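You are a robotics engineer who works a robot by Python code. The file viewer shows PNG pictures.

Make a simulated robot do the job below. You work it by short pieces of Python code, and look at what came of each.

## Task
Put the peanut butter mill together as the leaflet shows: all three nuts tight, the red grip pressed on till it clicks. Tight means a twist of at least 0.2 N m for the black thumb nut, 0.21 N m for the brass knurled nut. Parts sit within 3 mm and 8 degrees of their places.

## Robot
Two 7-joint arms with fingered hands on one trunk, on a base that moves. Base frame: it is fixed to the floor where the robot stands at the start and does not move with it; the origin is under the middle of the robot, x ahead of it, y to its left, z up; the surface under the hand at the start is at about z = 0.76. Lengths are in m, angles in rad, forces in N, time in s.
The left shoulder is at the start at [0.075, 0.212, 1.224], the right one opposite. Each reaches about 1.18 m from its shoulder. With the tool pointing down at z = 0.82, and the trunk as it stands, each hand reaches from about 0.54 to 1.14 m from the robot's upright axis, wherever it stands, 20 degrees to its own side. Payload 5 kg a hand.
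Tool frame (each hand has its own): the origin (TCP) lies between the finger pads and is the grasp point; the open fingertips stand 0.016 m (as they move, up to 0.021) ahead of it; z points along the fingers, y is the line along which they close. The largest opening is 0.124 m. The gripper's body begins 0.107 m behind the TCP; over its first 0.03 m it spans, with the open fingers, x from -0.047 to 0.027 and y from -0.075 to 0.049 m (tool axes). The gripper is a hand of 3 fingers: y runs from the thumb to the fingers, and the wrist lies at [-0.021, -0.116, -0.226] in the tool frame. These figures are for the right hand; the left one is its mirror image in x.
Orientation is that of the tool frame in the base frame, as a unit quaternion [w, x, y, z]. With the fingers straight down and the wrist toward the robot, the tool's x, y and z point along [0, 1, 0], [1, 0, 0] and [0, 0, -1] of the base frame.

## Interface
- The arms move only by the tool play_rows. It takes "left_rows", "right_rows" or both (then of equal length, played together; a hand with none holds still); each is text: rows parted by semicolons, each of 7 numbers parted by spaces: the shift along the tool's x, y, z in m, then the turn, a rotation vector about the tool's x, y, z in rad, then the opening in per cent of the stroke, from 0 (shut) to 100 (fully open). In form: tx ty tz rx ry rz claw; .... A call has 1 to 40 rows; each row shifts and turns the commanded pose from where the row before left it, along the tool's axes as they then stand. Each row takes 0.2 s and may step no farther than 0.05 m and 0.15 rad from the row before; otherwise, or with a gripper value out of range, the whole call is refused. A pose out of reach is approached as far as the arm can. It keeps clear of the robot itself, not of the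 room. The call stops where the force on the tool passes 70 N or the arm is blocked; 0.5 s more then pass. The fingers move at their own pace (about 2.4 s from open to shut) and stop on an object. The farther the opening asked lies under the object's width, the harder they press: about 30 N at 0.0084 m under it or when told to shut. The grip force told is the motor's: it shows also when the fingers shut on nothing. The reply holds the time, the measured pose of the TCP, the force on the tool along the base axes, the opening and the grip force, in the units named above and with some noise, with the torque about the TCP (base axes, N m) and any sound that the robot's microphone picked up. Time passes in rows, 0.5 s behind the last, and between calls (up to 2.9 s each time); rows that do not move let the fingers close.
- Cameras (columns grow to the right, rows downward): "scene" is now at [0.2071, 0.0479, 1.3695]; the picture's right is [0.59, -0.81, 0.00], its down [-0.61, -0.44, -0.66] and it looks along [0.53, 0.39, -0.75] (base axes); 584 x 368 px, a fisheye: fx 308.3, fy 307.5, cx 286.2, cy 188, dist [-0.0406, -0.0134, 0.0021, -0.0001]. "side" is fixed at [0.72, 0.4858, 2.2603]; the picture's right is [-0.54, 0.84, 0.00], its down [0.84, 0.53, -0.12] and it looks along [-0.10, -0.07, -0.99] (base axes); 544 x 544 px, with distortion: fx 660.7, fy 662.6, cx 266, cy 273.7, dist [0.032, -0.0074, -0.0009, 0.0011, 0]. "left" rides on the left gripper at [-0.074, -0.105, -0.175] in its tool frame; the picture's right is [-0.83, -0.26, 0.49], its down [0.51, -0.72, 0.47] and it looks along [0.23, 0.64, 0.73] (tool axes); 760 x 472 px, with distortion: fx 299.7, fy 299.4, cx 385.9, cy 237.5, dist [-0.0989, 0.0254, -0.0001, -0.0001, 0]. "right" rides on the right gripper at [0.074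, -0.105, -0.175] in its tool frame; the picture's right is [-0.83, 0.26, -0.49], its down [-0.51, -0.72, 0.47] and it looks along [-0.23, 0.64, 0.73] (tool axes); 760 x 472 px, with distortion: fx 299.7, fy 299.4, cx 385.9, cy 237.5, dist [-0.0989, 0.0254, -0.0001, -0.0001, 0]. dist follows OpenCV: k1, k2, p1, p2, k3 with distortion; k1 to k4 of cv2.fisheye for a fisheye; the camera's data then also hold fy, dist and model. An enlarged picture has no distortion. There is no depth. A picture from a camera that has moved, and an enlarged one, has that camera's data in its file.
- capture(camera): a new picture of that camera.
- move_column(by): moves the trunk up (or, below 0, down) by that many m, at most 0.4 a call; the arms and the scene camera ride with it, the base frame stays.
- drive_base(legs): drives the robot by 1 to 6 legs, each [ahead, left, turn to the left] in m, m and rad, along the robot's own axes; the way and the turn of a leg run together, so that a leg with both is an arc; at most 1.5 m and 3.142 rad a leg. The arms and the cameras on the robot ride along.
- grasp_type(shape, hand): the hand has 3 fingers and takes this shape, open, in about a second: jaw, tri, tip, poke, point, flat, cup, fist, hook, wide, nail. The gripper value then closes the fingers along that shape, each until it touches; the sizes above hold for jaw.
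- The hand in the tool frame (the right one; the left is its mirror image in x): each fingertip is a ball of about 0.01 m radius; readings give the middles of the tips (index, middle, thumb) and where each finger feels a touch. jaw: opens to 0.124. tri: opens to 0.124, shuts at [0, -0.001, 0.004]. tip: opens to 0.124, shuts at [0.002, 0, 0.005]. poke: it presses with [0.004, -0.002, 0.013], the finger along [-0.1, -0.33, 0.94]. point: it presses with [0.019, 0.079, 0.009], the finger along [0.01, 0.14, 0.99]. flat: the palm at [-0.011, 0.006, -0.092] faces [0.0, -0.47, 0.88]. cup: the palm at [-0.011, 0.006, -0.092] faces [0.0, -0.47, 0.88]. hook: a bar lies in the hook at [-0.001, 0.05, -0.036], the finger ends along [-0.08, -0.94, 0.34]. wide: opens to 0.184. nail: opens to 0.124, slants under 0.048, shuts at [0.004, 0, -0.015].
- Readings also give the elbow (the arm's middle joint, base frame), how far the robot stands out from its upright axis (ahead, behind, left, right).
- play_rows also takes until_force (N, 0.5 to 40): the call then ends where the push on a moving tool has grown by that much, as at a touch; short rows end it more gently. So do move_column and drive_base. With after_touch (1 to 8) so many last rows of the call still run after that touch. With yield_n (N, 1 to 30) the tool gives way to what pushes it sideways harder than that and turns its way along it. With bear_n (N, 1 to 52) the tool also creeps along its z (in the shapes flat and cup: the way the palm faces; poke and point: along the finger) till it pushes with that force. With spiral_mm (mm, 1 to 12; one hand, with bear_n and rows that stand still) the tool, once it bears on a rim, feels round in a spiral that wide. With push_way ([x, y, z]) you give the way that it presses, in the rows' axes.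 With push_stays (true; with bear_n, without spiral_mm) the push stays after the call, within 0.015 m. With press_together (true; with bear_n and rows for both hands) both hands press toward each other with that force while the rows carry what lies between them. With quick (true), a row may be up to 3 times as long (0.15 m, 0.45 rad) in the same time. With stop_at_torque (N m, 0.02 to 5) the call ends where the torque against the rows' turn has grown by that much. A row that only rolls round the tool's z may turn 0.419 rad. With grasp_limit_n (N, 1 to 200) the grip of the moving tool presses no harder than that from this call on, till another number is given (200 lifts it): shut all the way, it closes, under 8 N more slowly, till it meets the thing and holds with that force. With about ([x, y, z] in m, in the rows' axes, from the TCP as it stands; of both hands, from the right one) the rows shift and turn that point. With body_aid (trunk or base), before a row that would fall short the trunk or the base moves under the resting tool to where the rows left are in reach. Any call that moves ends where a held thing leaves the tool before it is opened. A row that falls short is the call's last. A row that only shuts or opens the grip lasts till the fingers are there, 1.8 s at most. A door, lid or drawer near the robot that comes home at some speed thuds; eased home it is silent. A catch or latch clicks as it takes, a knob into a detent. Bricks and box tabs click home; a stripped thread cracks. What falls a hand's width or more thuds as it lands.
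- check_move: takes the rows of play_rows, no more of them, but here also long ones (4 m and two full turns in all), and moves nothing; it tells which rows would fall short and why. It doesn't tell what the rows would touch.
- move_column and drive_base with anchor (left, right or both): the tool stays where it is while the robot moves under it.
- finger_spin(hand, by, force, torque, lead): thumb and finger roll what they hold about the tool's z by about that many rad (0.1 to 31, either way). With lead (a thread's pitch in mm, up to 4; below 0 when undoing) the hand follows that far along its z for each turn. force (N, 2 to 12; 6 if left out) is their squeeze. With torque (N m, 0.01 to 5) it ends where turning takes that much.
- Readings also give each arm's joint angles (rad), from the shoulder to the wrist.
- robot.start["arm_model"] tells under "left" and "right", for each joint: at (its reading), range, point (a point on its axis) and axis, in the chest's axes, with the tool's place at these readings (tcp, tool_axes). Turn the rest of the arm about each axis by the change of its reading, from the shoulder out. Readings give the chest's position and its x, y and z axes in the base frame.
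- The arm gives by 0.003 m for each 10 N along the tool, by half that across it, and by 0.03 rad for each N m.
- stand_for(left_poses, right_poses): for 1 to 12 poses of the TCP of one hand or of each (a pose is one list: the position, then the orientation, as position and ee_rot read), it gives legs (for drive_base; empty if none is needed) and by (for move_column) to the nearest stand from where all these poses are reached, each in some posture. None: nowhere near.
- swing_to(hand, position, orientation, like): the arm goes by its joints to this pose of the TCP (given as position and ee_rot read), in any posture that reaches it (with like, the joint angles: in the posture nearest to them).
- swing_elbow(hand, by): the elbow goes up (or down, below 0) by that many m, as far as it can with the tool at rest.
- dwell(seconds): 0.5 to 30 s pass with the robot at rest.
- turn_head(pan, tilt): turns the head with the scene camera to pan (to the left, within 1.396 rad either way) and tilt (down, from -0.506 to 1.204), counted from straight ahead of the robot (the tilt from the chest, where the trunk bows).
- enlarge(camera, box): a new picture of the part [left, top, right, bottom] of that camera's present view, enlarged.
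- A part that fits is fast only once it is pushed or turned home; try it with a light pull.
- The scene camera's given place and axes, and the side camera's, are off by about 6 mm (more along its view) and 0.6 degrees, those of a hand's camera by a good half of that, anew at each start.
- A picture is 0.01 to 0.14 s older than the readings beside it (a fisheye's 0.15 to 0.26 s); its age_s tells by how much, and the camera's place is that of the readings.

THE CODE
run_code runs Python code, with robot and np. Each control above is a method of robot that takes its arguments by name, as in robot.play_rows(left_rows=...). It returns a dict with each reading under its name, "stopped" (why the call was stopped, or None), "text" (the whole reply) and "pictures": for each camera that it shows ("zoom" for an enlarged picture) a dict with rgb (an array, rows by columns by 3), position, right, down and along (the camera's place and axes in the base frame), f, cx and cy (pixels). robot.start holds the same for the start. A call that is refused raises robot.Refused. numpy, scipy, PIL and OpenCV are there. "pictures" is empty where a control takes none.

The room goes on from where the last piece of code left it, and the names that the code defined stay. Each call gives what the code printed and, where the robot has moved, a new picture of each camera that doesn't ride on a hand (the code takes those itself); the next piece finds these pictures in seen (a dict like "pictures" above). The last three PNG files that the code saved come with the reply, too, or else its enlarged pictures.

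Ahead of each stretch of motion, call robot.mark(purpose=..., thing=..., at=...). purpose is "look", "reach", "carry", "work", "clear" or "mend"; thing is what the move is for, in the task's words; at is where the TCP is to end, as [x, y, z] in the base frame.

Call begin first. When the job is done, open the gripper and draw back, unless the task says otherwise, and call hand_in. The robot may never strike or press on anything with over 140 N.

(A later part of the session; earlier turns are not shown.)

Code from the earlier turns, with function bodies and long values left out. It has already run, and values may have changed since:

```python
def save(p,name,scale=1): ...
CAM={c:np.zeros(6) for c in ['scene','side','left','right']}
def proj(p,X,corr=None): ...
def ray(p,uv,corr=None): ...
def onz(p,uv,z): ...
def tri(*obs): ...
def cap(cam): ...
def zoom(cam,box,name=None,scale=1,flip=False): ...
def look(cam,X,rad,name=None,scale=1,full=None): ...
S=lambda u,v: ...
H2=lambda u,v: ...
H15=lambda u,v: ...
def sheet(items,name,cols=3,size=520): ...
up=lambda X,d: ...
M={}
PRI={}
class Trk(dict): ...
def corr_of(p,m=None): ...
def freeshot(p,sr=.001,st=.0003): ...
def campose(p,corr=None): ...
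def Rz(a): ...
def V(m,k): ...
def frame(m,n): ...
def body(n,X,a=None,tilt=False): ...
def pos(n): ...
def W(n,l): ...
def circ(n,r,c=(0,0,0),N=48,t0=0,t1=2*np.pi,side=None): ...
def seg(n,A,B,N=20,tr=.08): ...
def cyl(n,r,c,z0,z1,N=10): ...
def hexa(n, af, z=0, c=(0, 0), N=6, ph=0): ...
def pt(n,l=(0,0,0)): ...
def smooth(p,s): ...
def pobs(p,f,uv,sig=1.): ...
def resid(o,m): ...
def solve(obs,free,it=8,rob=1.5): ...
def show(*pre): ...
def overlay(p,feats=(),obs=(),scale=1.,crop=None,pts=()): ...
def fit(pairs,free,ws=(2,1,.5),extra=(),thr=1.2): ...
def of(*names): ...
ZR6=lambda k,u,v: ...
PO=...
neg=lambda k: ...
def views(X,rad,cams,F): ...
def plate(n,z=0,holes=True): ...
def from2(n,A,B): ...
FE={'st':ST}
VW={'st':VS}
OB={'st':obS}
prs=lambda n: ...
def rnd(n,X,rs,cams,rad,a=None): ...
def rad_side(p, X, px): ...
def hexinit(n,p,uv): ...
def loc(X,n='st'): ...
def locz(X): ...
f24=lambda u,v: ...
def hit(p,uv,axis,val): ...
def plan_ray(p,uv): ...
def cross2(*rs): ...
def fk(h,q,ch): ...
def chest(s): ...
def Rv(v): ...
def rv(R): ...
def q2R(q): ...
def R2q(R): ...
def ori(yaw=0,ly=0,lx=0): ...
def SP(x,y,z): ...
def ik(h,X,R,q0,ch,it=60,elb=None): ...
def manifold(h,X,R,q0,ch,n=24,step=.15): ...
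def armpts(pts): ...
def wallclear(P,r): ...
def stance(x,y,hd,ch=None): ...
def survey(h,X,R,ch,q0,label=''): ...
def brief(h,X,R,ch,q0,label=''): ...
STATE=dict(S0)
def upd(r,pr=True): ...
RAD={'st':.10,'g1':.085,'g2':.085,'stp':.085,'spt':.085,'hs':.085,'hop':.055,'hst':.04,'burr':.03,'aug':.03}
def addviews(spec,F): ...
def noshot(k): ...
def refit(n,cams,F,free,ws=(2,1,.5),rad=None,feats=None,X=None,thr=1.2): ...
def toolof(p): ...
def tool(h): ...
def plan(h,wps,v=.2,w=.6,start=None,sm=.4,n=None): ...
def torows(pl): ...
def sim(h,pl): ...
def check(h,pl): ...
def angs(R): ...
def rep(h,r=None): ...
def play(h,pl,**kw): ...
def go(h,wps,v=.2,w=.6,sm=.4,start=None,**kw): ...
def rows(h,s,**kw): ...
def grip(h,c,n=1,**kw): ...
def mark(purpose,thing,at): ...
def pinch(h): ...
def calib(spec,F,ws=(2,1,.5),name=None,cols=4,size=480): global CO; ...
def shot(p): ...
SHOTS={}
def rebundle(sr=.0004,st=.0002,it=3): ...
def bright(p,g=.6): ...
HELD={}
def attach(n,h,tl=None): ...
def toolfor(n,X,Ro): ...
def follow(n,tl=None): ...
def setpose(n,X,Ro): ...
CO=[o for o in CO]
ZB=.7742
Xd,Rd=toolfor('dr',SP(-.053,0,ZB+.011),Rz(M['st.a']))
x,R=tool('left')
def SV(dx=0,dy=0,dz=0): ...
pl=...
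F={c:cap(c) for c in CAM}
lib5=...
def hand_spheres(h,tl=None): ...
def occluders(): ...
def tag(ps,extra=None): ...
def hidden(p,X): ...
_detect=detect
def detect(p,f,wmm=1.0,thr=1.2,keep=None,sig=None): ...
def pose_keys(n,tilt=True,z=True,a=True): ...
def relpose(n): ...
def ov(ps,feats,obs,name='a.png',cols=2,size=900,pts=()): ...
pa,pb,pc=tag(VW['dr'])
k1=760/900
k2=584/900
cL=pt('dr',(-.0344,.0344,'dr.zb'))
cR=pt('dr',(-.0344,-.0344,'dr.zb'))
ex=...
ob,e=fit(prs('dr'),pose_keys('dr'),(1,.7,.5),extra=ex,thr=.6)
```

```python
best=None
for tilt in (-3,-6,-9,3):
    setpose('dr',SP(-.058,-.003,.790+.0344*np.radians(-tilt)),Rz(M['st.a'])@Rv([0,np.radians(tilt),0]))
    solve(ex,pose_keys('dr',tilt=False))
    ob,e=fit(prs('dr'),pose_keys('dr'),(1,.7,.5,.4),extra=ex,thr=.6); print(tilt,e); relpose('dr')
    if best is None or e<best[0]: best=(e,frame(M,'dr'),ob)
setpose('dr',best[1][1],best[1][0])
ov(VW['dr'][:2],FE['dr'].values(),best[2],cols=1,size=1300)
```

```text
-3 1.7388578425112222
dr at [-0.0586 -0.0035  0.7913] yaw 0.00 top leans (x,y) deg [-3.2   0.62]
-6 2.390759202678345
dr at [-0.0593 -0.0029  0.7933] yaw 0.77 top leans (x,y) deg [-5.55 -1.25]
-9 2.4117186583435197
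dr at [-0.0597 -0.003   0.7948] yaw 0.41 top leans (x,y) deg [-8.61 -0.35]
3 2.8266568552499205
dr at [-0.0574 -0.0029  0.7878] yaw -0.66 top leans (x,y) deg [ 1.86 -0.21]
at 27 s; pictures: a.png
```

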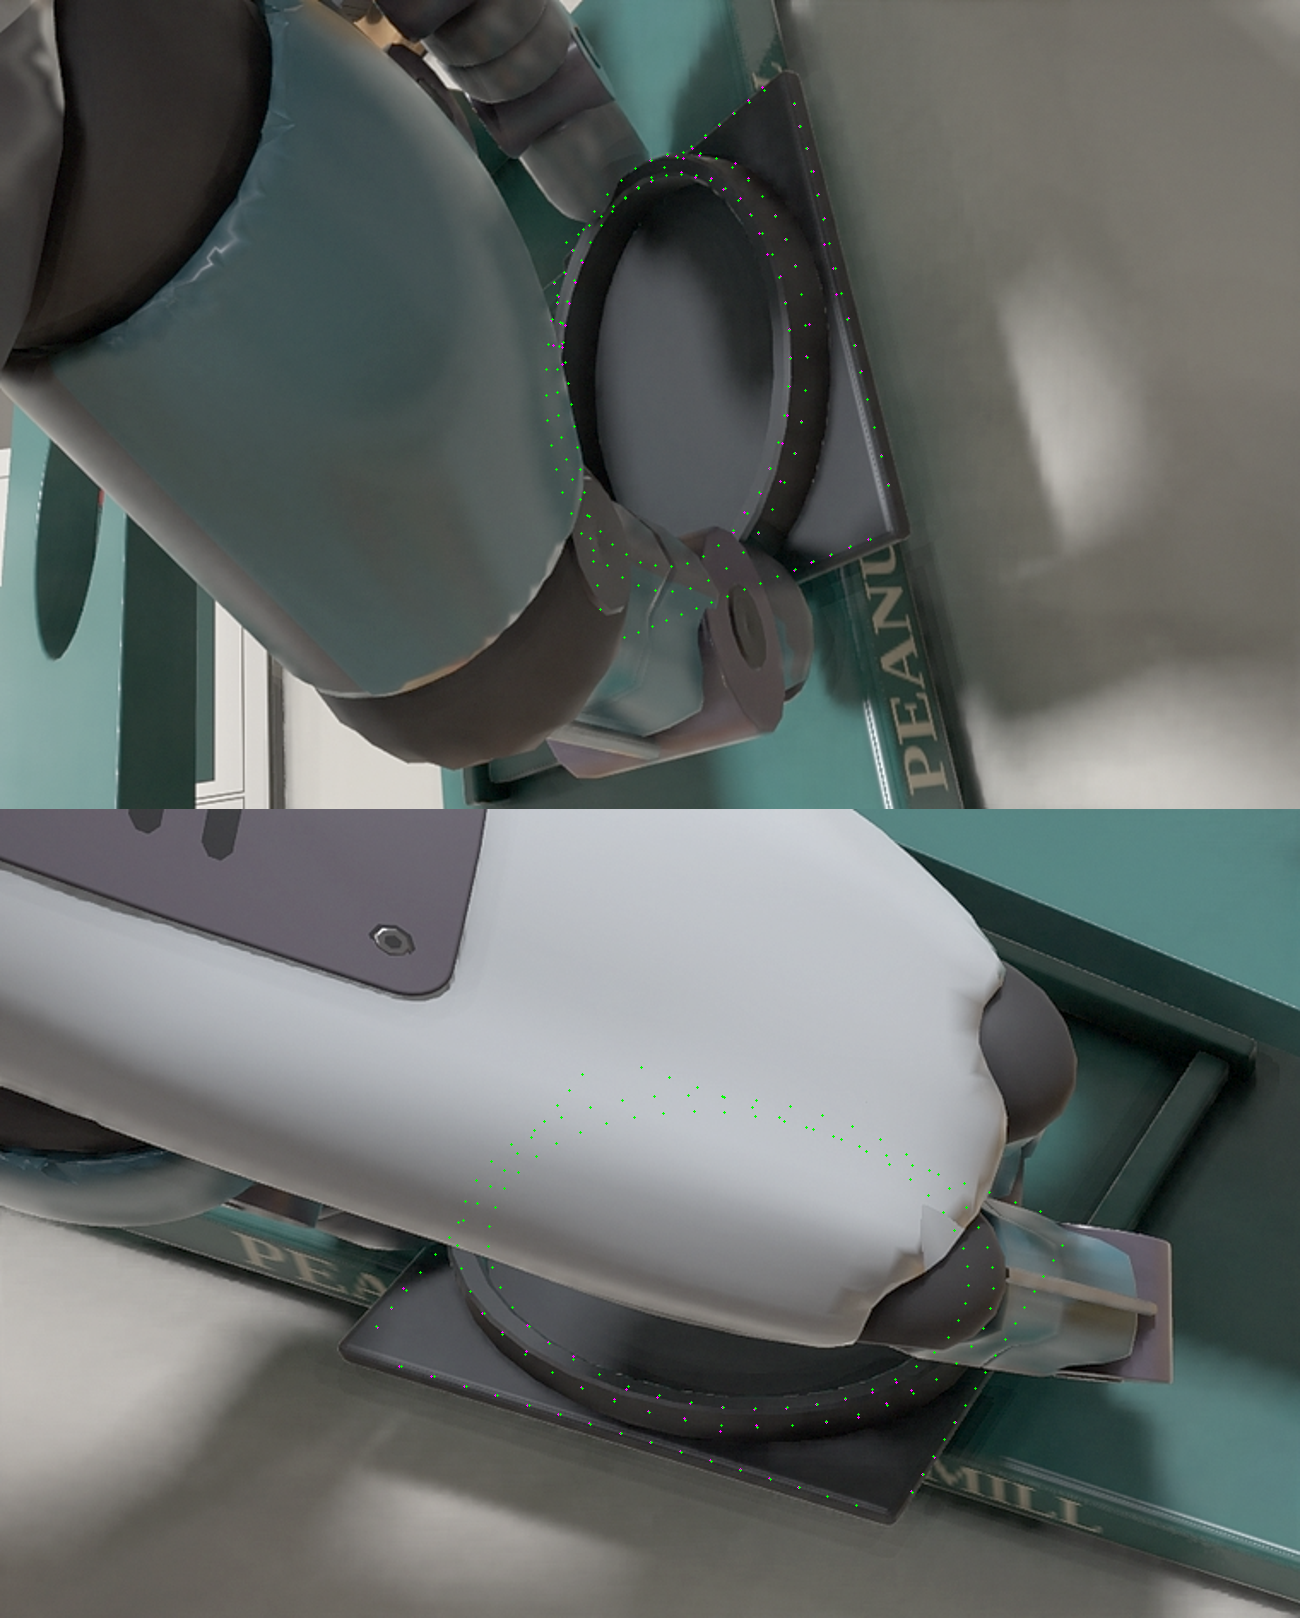

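```python
M['dr.zb']=-.0085; setpose('dr',SP(-.0586,-.0033,.7935),Rz(M['st.a'])@Rv([0,np.radians(-3),0]))
ob,e=fit(prs('dr'),lambda k:pose_keys('dr')(k) or k=='dr.zb',(1,.7,.5,.4),thr=.6); print(e,M['dr.zb']); relpose('dr')
x,R=tool('left'); l=locz(pos('dr'))
mark('carry','drip tray',x+SV(.006,-l[1],-.010))
go('left',[(x+SV(.006,-l[1],-.002),None),(x+SV(.006,-l[1],-.013),None)],v=.02,sm=.2,until_force=2.5)
```

```text
1.701683414519536 -0.009197980113311592
dr at [-0.0587 -0.0034  0.7936] yaw -0.04 top leans (x,y) deg [-1.57  1.25]
left t 29.1 at [-0.0578  0.0022  0.7917] ang [-77.08 -30.28  -0.1 ] F [ 0.2  0.3 -0.5] T [-0.02 -0.03  0.01] gap 0.0592 grip 9.7
   tips [[-0.0002, 0.0389, 0.0051], [0.0129, -0.0028, -0.0709], [0.0012, -0.0407, 0.0037]] q [0.731, 0.899, -0.314, 1.92, 0.96, -0.956, -0.791] elb [-0.51  0.36  0.93] clr [0.167 0.551 0.154]
   ! left_touch: [[-0.0006, 0.0327, 0.0056], -, [-0.0001, -0.0328, 0.0055]]
   ! left joints allow a turn about the tool's z of: [3.665, -1.92]
   ! stopped in row 6 (left hand): the force on the tool changed by as much as was asked; the commanded pose now lies on the row's line, as far along as the tool got
at 29 s; pictures: scene, side
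```

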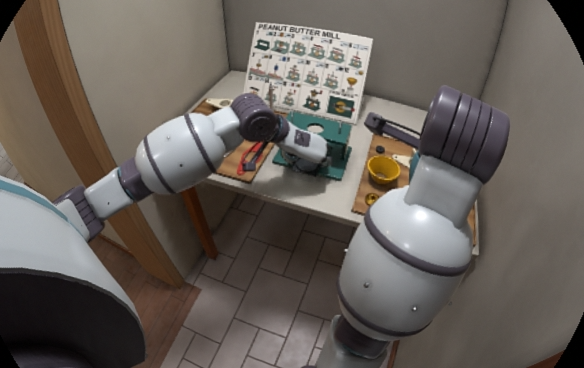

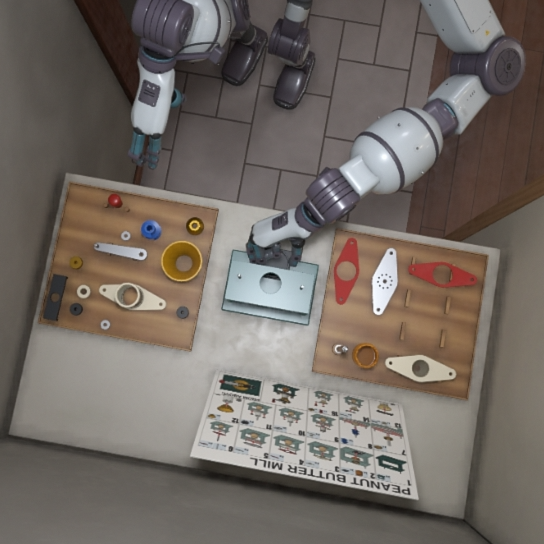

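```python
def fresh(n,cams,rad=None,g=None,X=None,extra=None):
    F={c:cap(c) for c in cams}; ps=tag(views(pos(n) if X is None else X,rad or RAD.get(n,.04),cams,F),extra)
    if g:
        for p in ps: p['rgb']=np.array(bright(p,g))
    VW[n]=ps; return ps
setpose('dr',SP(-.0545,.0009,.7865),Rz(M['st.a']))
ps=fresh('dr',['left','right','scene','side'],.06,.7)
ob,e=fit(prs('dr'),pose_keys('dr'),(1,.7,.5,.4),thr=.6); print(e); relpose('dr')
RAIL=[seg('st',(-.03,s*.0367,.778-M['st.z']),(.036,s*.0367,.778-M['st.z'])) for s in (1,-1)]
ov(ps,list(FE['dr'].values())+RAIL,ob)
```

```text
2.250418259601188
dr at [-0.0542  0.0008  0.7866] yaw -0.52 top leans (x,y) deg [ 0.61 -1.18]
at 29 s; pictures: a.png
```

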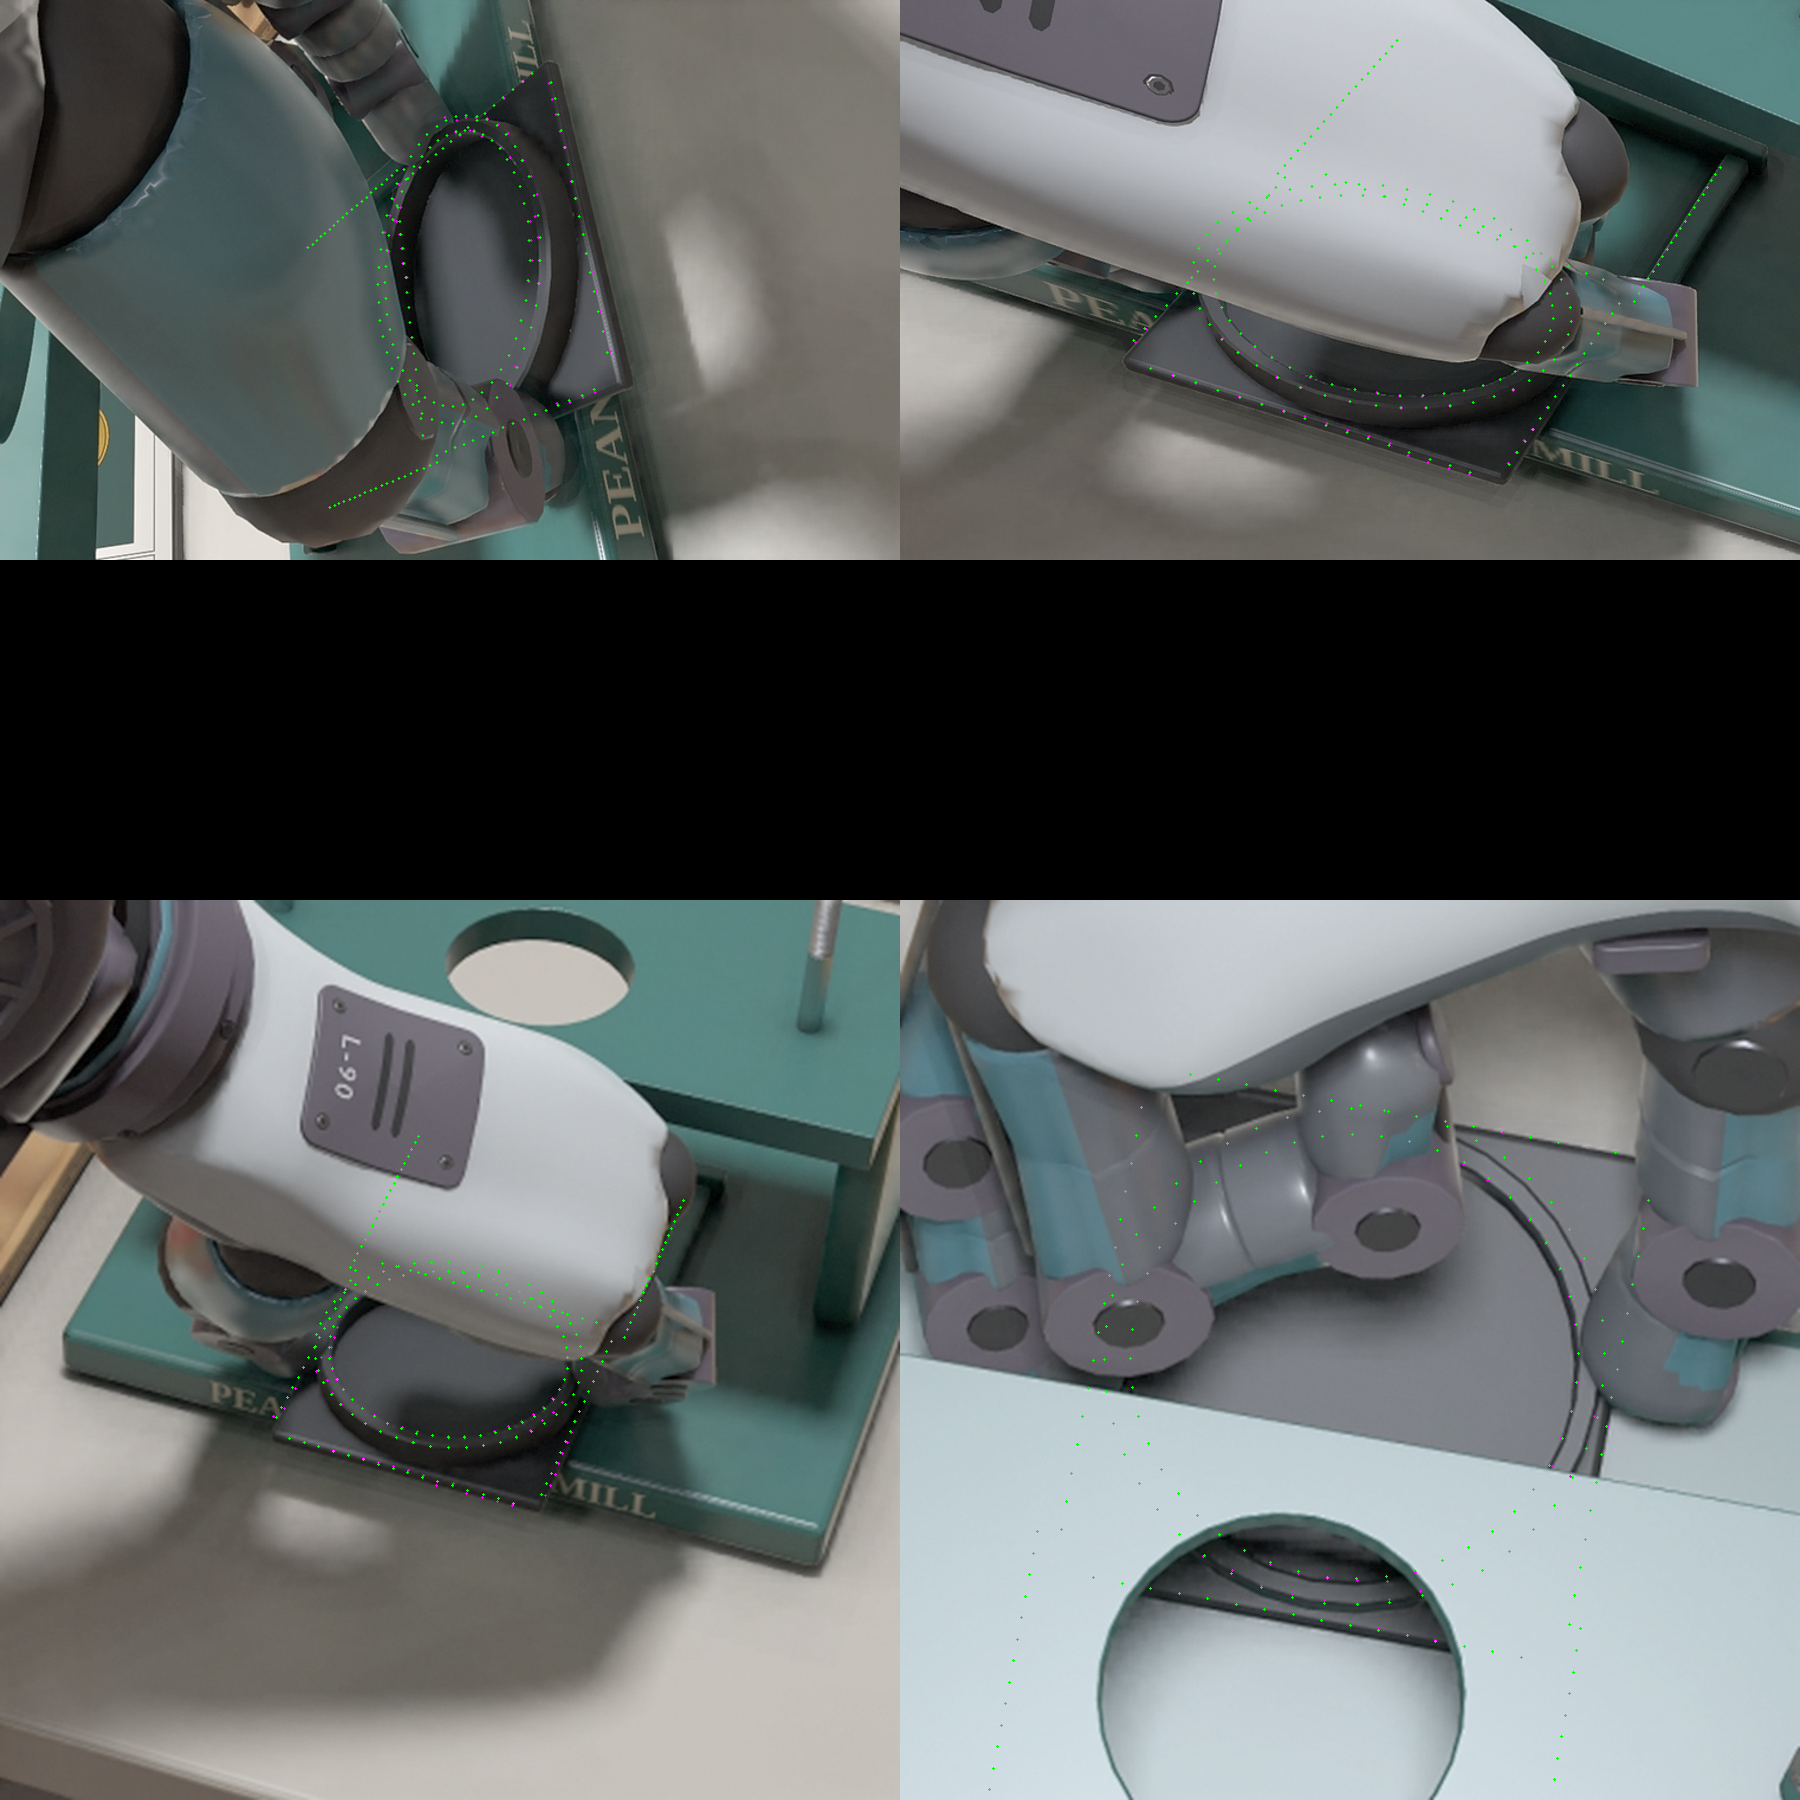

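```python
x,R=tool('left')
Gj=up(pos('jar'),-.005); Rj=ori(-3,38); Xj=Gj-Rj@[.0005,-.001,.005]
pl=plan('left',[(up(x,.001),None,{'claw':64,'t':.5}),(x+SV(-.02,0,.035),None,{'v':.08}),(SP(-.09,.12,.89),ori(-50,-15)),(SP(.0,.24,.90),ori(-15,25),{'claw':54}),(Xj+SV(0,.008,.04),Rj)],v=.18,w=.65)
check('left',pl)
def simseq(h,poses,q=None,label=''):
    q=np.array(STATE[h+'_joint angles']) if q is None else q; ch=chest(STATE); cl=[];mg=[]
    for X,Q,c in poses:
        q,e,m_,pts=ik(h,X,Q,q,ch,it=10); cl.append(wallclear(*armpts(pts))); mg.append(m_)
    print(label,'q',q.round(2),'minmargin',np.min(mg,0).round(2),'elb',locz(pts[3]).round(2),'clr',np.min(cl,0).round(3)); return q
q1=simseq('left',pl[1])
Rp=ori(86,38)
pl2=plan('left',[(up(Xj,.06),Rj),(SP(-.08,.2,.88),ori(25,38)),(SP(-.11,.04,.85),Rp),(SP(-.06,0,.835),Rp)],start=(Xj,Rj))
q2=simseq('left',pl2[1],q1)
survey('left',SP(-.06,0,.825),Rp,chest(STATE),q2,'place')
```

```text
sim rows 22 q [ 1.06  0.82  0.02  1.03  1.37 -1.18 -0.04] minmargin [1.77 1.22 2.25 0.49 1.48 0.74 2.21] elb [-0.43  0.32  0.97] clr [0.035 0.551 0.134]
every row is in reach
left fingertips at the last pose, as now bent (base frame): [[0.647, 0.691, 0.847], [0.588, 0.731, 0.899], [0.572, 0.666, 0.847]]
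 q [ 1.06  0.82  0.02  1.03  1.37 -1.18 -0.04] minmargin [1.77 1.22 2.25 0.49 1.48 0.74 2.21] elb [-0.43  0.32  0.97] clr [0.035 0.551 0.134]
 q [ 0.74  0.25 -0.21  2.   -0.58 -1.84  1.93] minmargin [1.44 0.65 2.17 0.28 1.5  0.15 1.07] elb [-0.54  0.11  0.78] clr [0.052 0.353 0.114]
place 16 16 q [ 0.7   0.   -0.02  1.99 -0.76 -1.65  1.73] mg 0.35 elb [-0.59  0.    0.76] clr [0.49 0.35 0.14]
at 29 s; pictures: scene, side
```

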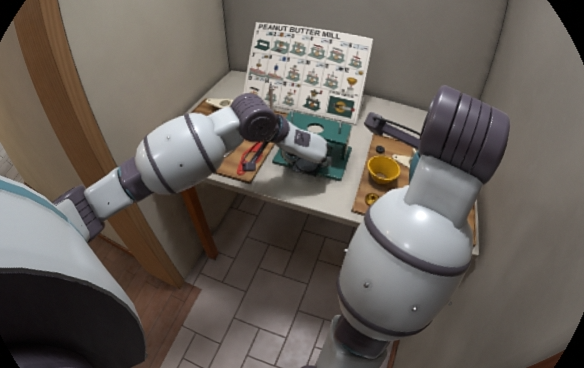

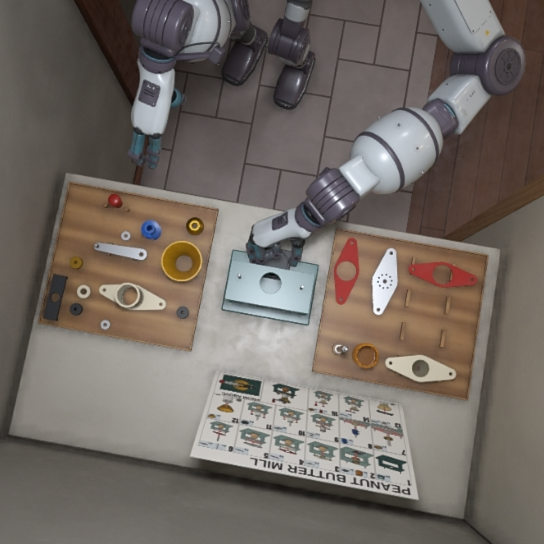

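```python
lib6=r'''
OBST={}
def box(name,x0,x1,y0,y1,z0,z1): OBST[name]=('b',np.array([x0,y0,z0]),np.array([x1,y1,z1]))
def cylo(name,c,r,z0,z1): OBST[name]=('c',np.array(c[:2]),r,z0,z1)
def dist_obst(o,l):
    if o[0]=='b': return np.linalg.norm(np.maximum(0,np.maximum(o[1]-l,l-o[2])),axis=1)
    if o[0]=='c': return np.hypot(np.maximum(0,np.linalg.norm(l[:,:2]-o[1],axis=1)-o[2]),np.maximum(0,np.maximum(o[3]-l[:,2],l[:,2]-o[4])))
    if o[0]=='leaf':
        a=np.array([.203,.765]);b=np.array([.351,1.027]); v=l[:,[0,2]]-a; t=np.clip(v@(b-a)/((b-a)@(b-a)),0,1)
        return np.hypot(np.linalg.norm(v-np.outer(t,b-a),axis=1),np.maximum(0,np.maximum(-.087-l[:,1],l[:,1]-.33)))
def local_spheres(h,gap=None,tips=None):
    old=STATE[h+'_fingertips']; t=np.array(old if tips is None else tips,float)
    if gap is not None:
        t[0,1]=gap/2+.0095; t[2,1]=-gap/2-.0105
        if t[1,2]>-.035: t[1,1]=t[0,1]
    STATE[h+'_fingertips']=t.tolist(); S_,cam=hand_spheres(h,(np.zeros(3),np.eye(3))); STATE[h+'_fingertips']=old
    s=1 if h=='right' else -1
    return np.vstack([S_[:-15],cam,np.r_[.045*s,-.095,-.185,.012]])
def clear(h,pl,gap=None,skip=(),lim=.03,other=True,tips=None):
    out={}; poses=pl[1] if isinstance(pl,tuple) else pl; q=np.array(STATE[h+'_joint angles']); ch=chest(STATE)
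    oh='left' if h=='right' else 'right'; OS=np.vstack(hand_spheres(oh)) if other else None
    for i,(X,Q,c) in enumerate(poses):
        L=local_spheres(h,c*.00124 if gap is None else gap,tips); P_=X+L[:,:3]@Q.T; r=L[:,3]
        q,e,m_,pts=ik(h,X,Q,q,ch,it=10 if i else 60); A,ra=armpts(pts); P_=np.vstack([P_,A]); r=np.r_[r,ra]; l=locz(P_)
        D={k:(dist_obst(o,l)-r).min() for k,o in OBST.items() if k not in skip}
        if other: D['other arm']=(np.linalg.norm(P_[:,None]-OS[None,:,:3],axis=2)-r[:,None]-OS[None,:,3]).min()
        for k,d in D.items():
            if k not in out or d<out[k][0]: out[k]=(d,i)
    print('clear:',', '.join('%s %.1f mm (row %d)'%(k,d*1000,i+1) for k,(d,i) in out.items() if d<lim))
'''
exec(lib6)
zd=M['st.z']
box('deck',-.034,.05,-.09,.09,zd-.009,zd); box('legL',.0,.05,.076,.09,.77,zd); box('legR',.0,.05,-.09,-.076,.77,zd); box('base',-.07,.07,-.1,.1,.76,.774)
cylo('studL',(0,.066),.003,zd,zd+.04); cylo('studR',(0,-.066),.003,zd,zd+.04)
solve(PO,lambda k:k.startswith('p_')) if all('shot' in o['p'] or True for o in PO) else None
psh=locz(pos('p_shaft')); print(psh); cylo('shaft',psh,.0075,.76,psh[2]); cylo('jar',locz(pos('jar')),.0275,.76,.812)
l=locz(pos('spt')); box('spout',l[0]-.028,l[0]+.028,l[1]-.04,l[1]+.04,.76,.797); box('spoutE',l[0]-.016,l[0]+.016,l[1]-.078,l[1]+.078,.76,.797)
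OBST['leaflet']=('leaf',); box('wallL',-.31,1,.512,1,0,3); box('wallR',-2,1,-1,-.518,0,3); box('table',-.18,.43,-.52,.52,.72,.766)
clear('left',pl); clear('left',[(Xj,Rj,45)]); clear('left',pl2,gap=.045,skip=('jar',)); clear('left',[(SP(-.054,0,.826),Rp,45),(SP(-.054,0,.84),Rp,45),(SP(-.054,0,.826),Rp,55)])
```

```text
[0.1091 0.1747 0.9141]
clear: deck 13.0 mm (row 9), base 1.2 mm (row 1), jar 27.2 mm (row 22), table 9.2 mm (row 1)
clear: jar -2.1 mm (row 1), spoutE 29.4 mm (row 1), table 29.5 mm (row 1)
clear: deck 18.0 mm (row 20)
clear: deck 10.1 mm (row 2), other arm -92.0 mm (row 3)
at 29 s; pictures: none, as the robot has not moved
```

```python
mark('clear','drip tray',x+SV(-.02,0,.035))
pl=plan('left',[(up(x,.001),None,{'claw':64,'t':.6}),(x+SV(-.02,0,.035),None,{'v':.08}),(SP(-.095,.12,.89),ori(-50,-15)),(SP(.0,.24,.90),ori(-15,25),{'claw':52}),(Xj+SV(0,.008,.04),Rj)],v=.18,w=.65)
def split(pl,k): return (pl[0],pl[1][:k]),((pl[1][k-1][0],pl[1][k-1][1]),pl[1][k:])
mark('reach','jar',Xj)
play('left',pl)
F={c:cap(c) for c in CAM}
ps=fresh('dr',['right','scene','side'],.06,.7)
setpose('dr',SP(-.0542,.0008,.7866),Rz(M['st.a']))
ob,e=fit(prs('dr'),lambda k:pose_keys('dr',False)(k) or k in('dr.zb','dr.ri','dr.ro'),(1,.7,.5,.4),thr=.6); print(e); relpose('dr'); show('dr.')
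pj=tag([look('left',pos('jar'),.05,full=F['left'])])
x,R=tool('left'); tp=[x+R@t for t in STATE['left_fingertips']]
sheet([overlay(p,list(FE['dr'].values())+RAIL,ob,1.2) for p in ps]+[overlay(pj[0],FE['jar'].values(),scale=1.2,pts=tp)],'a.png',2,900)
```

```text
left t 35.2 at [0.1158 0.2438 0.8492] ang [-3.1  38.02 -0.08] F [-0.7  0.3  0. ] T [0.02 0.01 0.  ] gap 0.0643 grip 0.1
   tips [[0.0003, 0.042, 0.0047], [0.013, -0.0048, -0.0562], [0.0003, -0.0436, 0.0038]] q [1.07, 0.819, 0.009, 1.021, 1.37, -1.176, -0.047] elb [-0.42  0.32  0.97] clr [0.046 0.585 0.133]
   ! left joints allow a turn about the tool's z of: [0.698, -2.094]
1.881541615040784
dr at [-0.0545  0.0002  0.7863] yaw 0.19 top leans (x,y) deg [0. 0.]
dr.x=0.5470(0.0)  dr.y=0.3906(0.0)  dr.z=0.7863(0.1)  dr.a=0.4032(1.1)  dr.ro=0.0329(0.0)  dr.ri=0.0296(0.0)  dr.h=0.0344(0.0)  dr.zb=-0.0080(0.1)  dr.rx=0.0000(1.7)  dr.ry=0.0000(1.6)
at 35 s; pictures: scene, side, a.png
```

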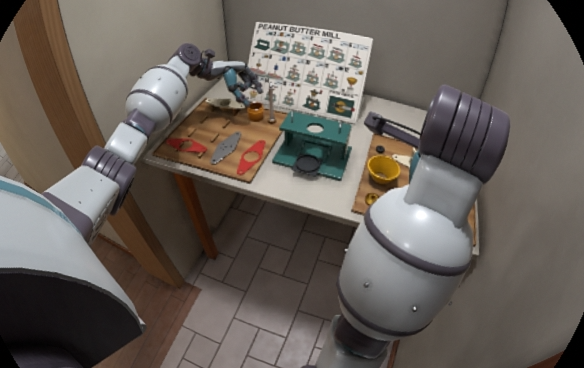

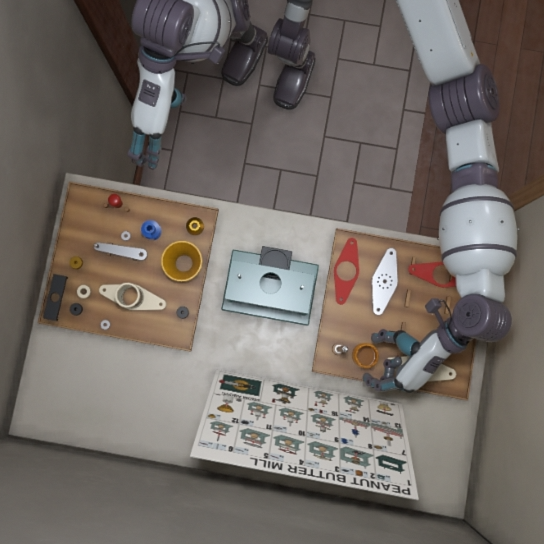

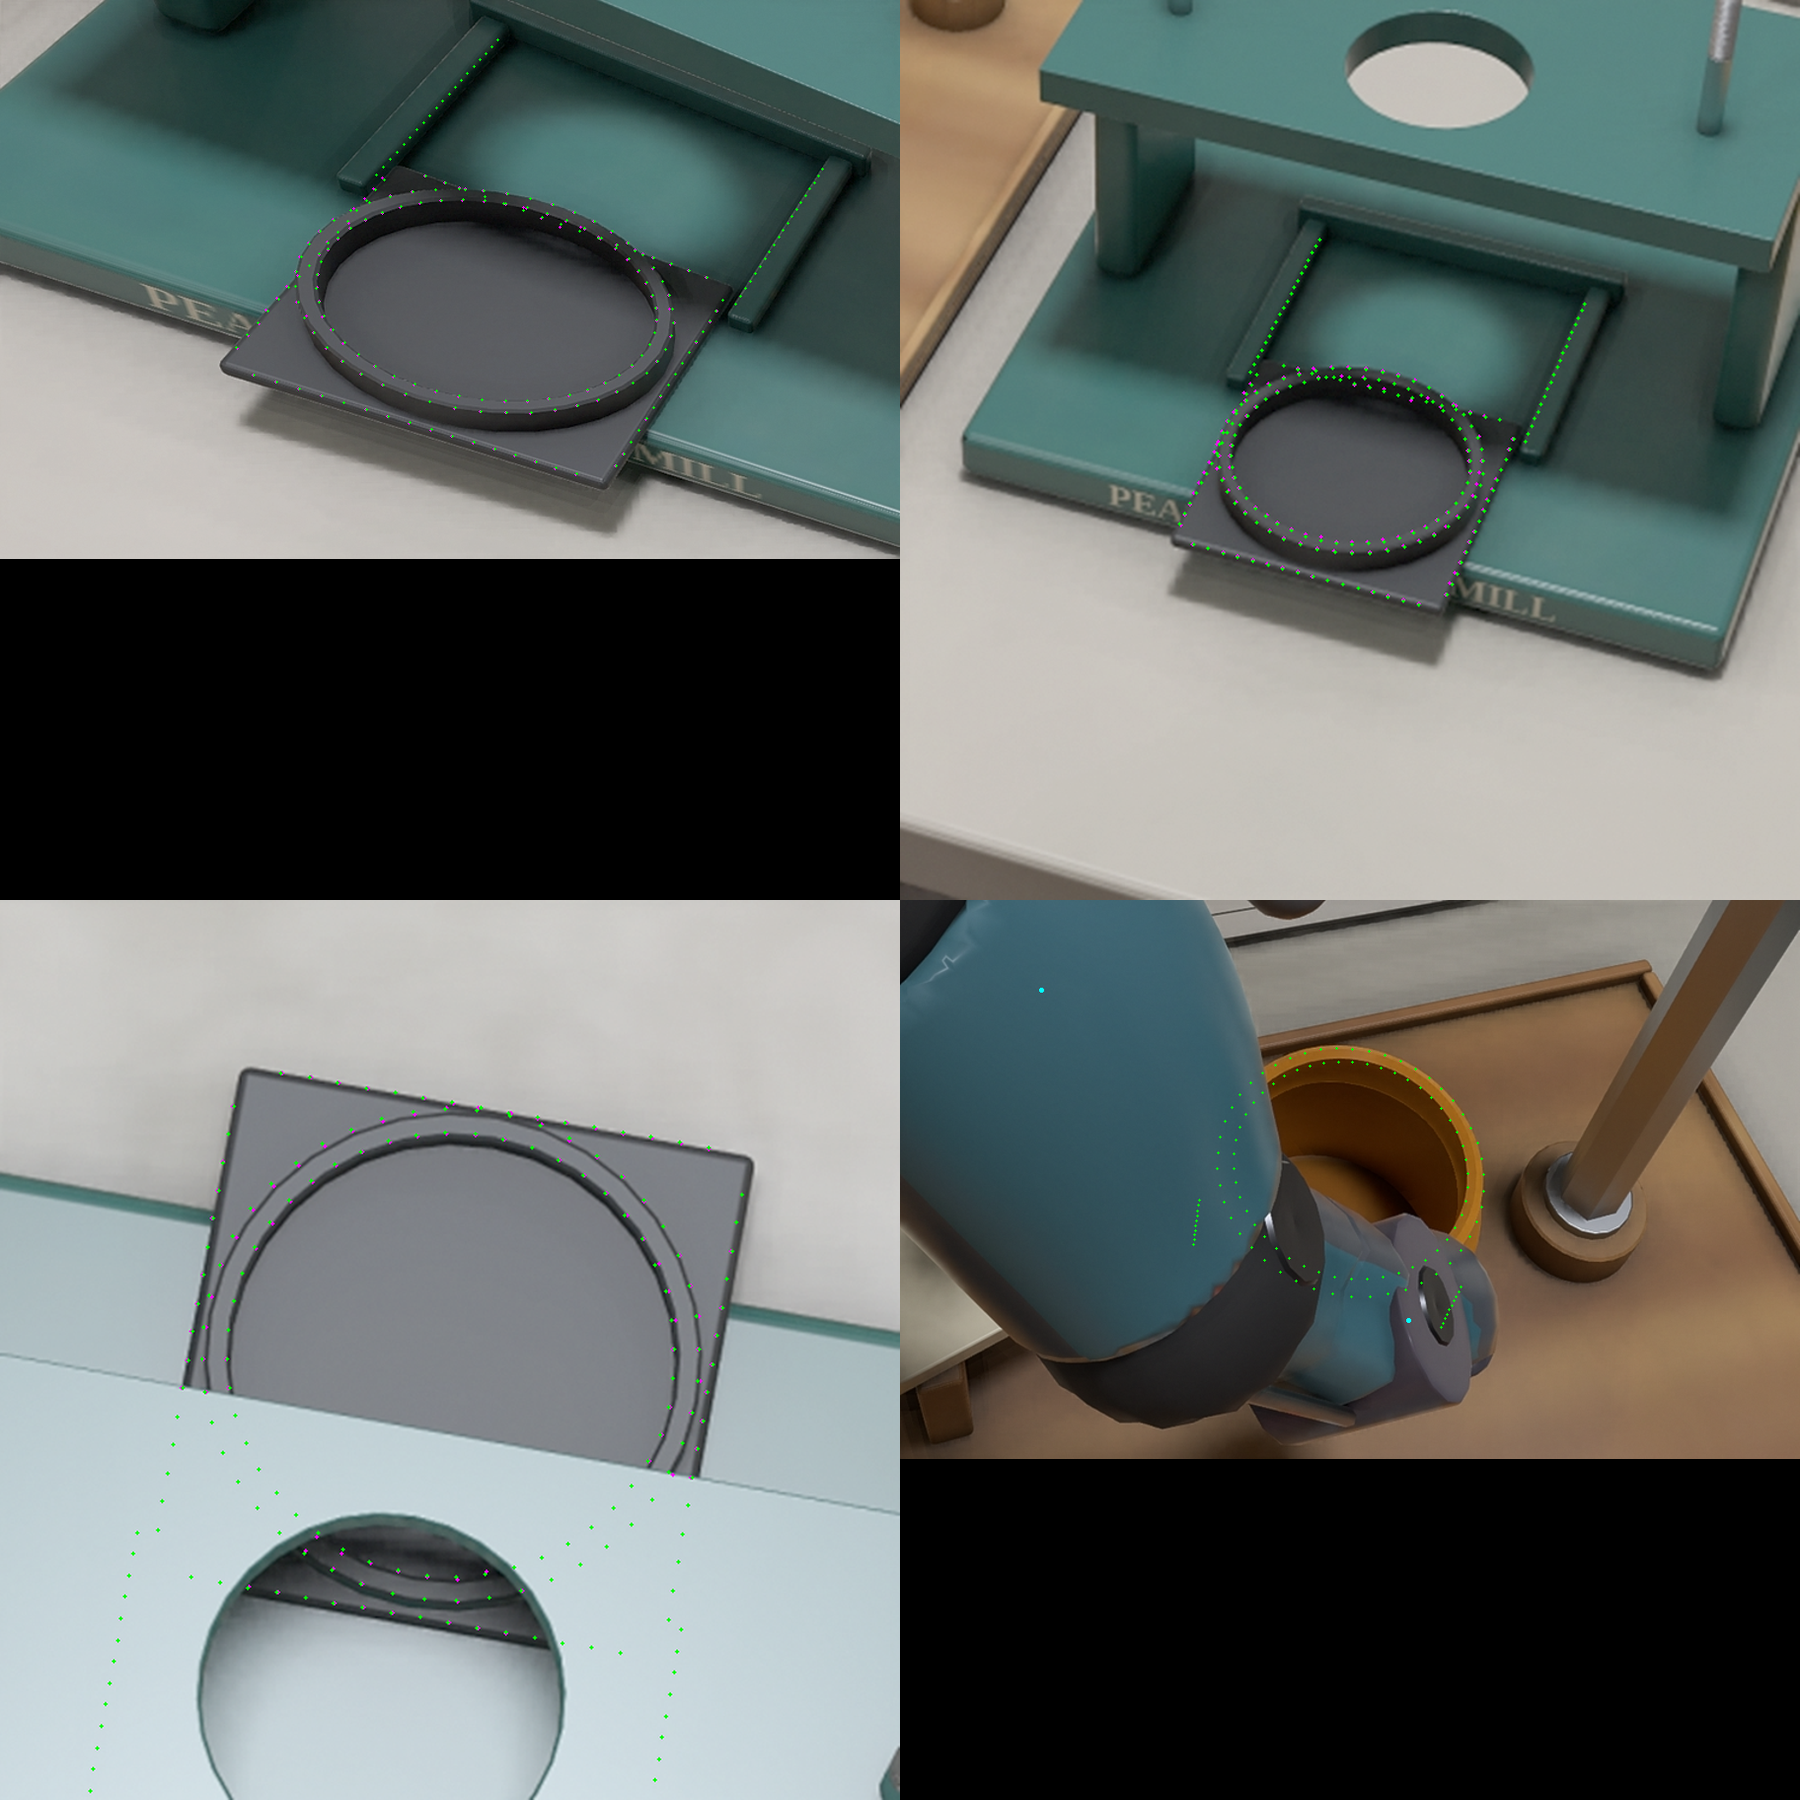

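```python
_addviews=addviews
def addviews(spec,F):
    new,pics=_addviews(spec,F); tag([p for p,n in pics]); return new,pics
FE['jarT']={k:v for k,v in FE['jar'].items() if k!='b'}
obn=calib({'left':['st','g1','stp','jar']},F,name='a.png',cols=2,size=800)
CO+=obn+OB['jar']; rebundle()
for s in SHOTS:
    if s+'_0' in M: print(s,np.array([M[f'{s}_{i}'] for i in range(6)])*1000)
print(locz(pos('jar'))); save(F['left'],'b.png',1.5)
```

```text
new res 0.64
left@1 [-0.0108  0.7831 -3.5057  0.095   0.8576  0.993 ]
bundle 0.6077066517694014
scene_0=0.0027(0.4)  scene_1=-0.0053(0.6)  scene_2=0.0002(0.7)  scene_3=0.0047(0.6)  scene_4=0.0067(0.5)  scene_5=-0.0046(1.0)
side_0=-0.0047(0.5)  side_1=-0.0023(0.4)  side_2=-0.0094(0.7)  side_3=-0.0013(0.9)  side_4=-0.0003(1.2)  side_5=0.0003(0.8)
left_0=0.0003(0.5)  left_1=-0.0082(0.5)  left_2=-0.0081(0.6)  left_3=-0.0021(0.3)  left_4=0.0039(0.6)  left_5=-0.0011(1.1)
right_0=-0.0034(0.6)  right_1=0.0048(0.5)  right_2=0.0030(0.7)  right_3=0.0006(0.4)  right_4=0.0006(0.6)  right_5=0.0018(0.9)
st.x=0.5963(1.0)  st.y=0.4124(0.3)  st.z=0.8667(0.5)  st.a=0.4011(0.8)  st.sy=0.0660(0.0)  st.sh=0.0400(0.0)  st.sr=0.0029(0.0)  st.hr=0.0226(0.0)  st.x0=-0.0339(0.0)  st.x1=0.0499(0.1)  st.hy=0.0898(0.1)  st.th=0.0100(0.0)
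left@0 [-0.4246  0.0785 -0.7893  0.0544  0.1078 -0.1263]
scene@1 [ 0.1223  0.0852 -0.1196  0.0792 -0.0299  0.0119]
left@2 [ 0.4425  0.0765  1.109  -0.4184  0.1466 -0.1961]
right@3 [ 0.3494  0.6806  0.2105  0.3119  0.2076 -0.247 ]
left@4 [-0.0074 -0.2602  0.8626  0.3228 -0.2206  0.1184]
right@5 [-0.3833 -0.633  -0.1803 -0.3077 -0.2041  0.2583]
scene@6 [-0.1134 -0.1024  0.1204 -0.0716  0.0406 -0.0192]
left@15 [-0.0073  0.0232 -1.2631  0.0278 -0.0086  0.1969]
[0.1135 0.2334 0.8129]
at 35 s; pictures: a.png, b.png
```

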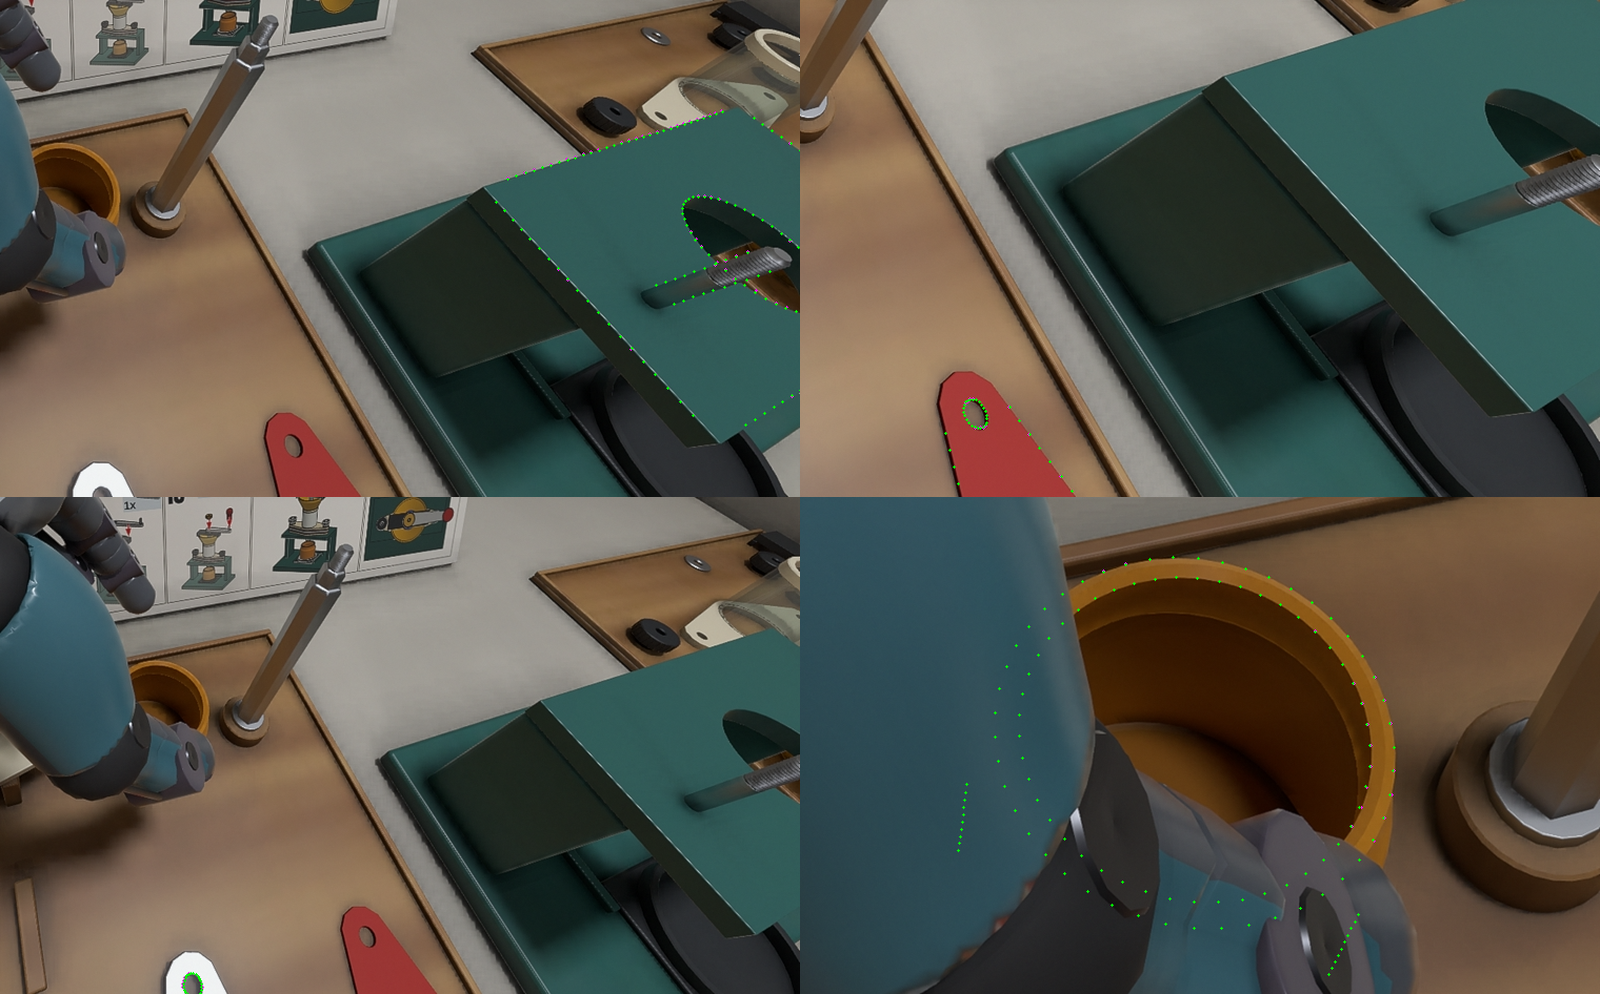

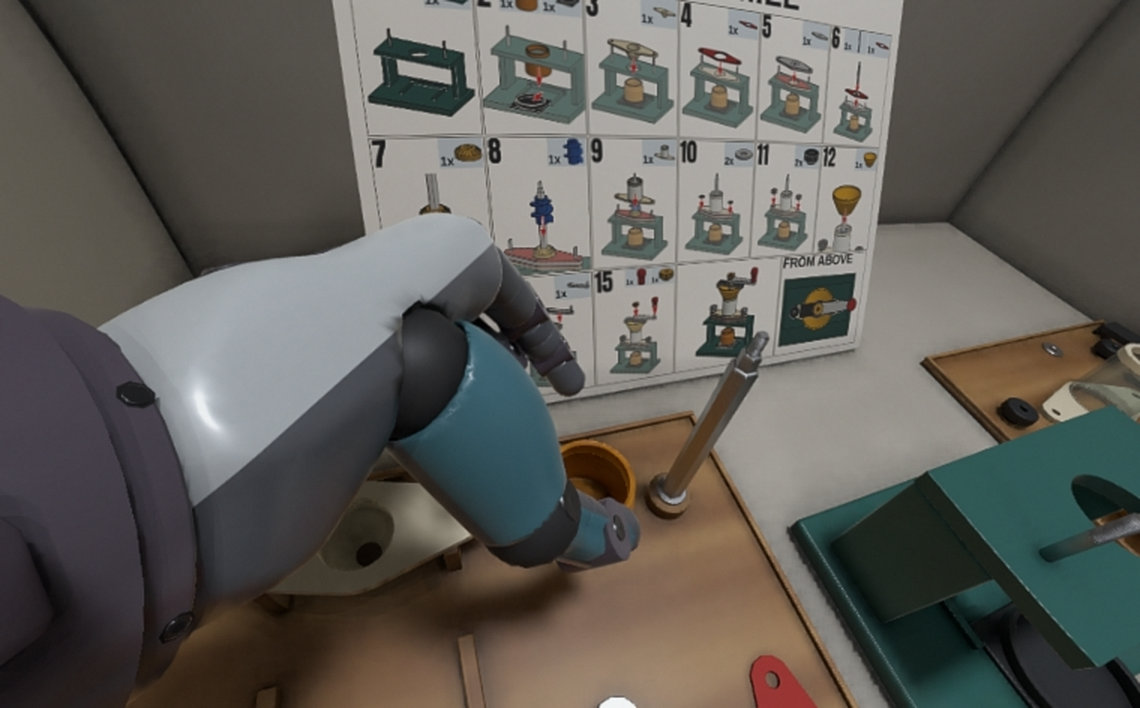

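```python
zoom('left',[310,0,600,100],'a.png',2.2); zoom('left',[360,170,590,270],'b.png',2.2)
psT=look('left',SP(.109,.175,.90),.022,full=F['left']); psB=look('left',SP(.109,.175,.78),.025,full=F['left'])
pss=look('side',SP(.109,.175,.85),.035,full=F['side']); psc=look('scene',SP(.109,.175,.85),.08,full=F['scene'])
sheet([psT,psB,pss,psc],'c.png',2,760)
```

```text
at 35 s; pictures: a.png, b.png, c.png
```

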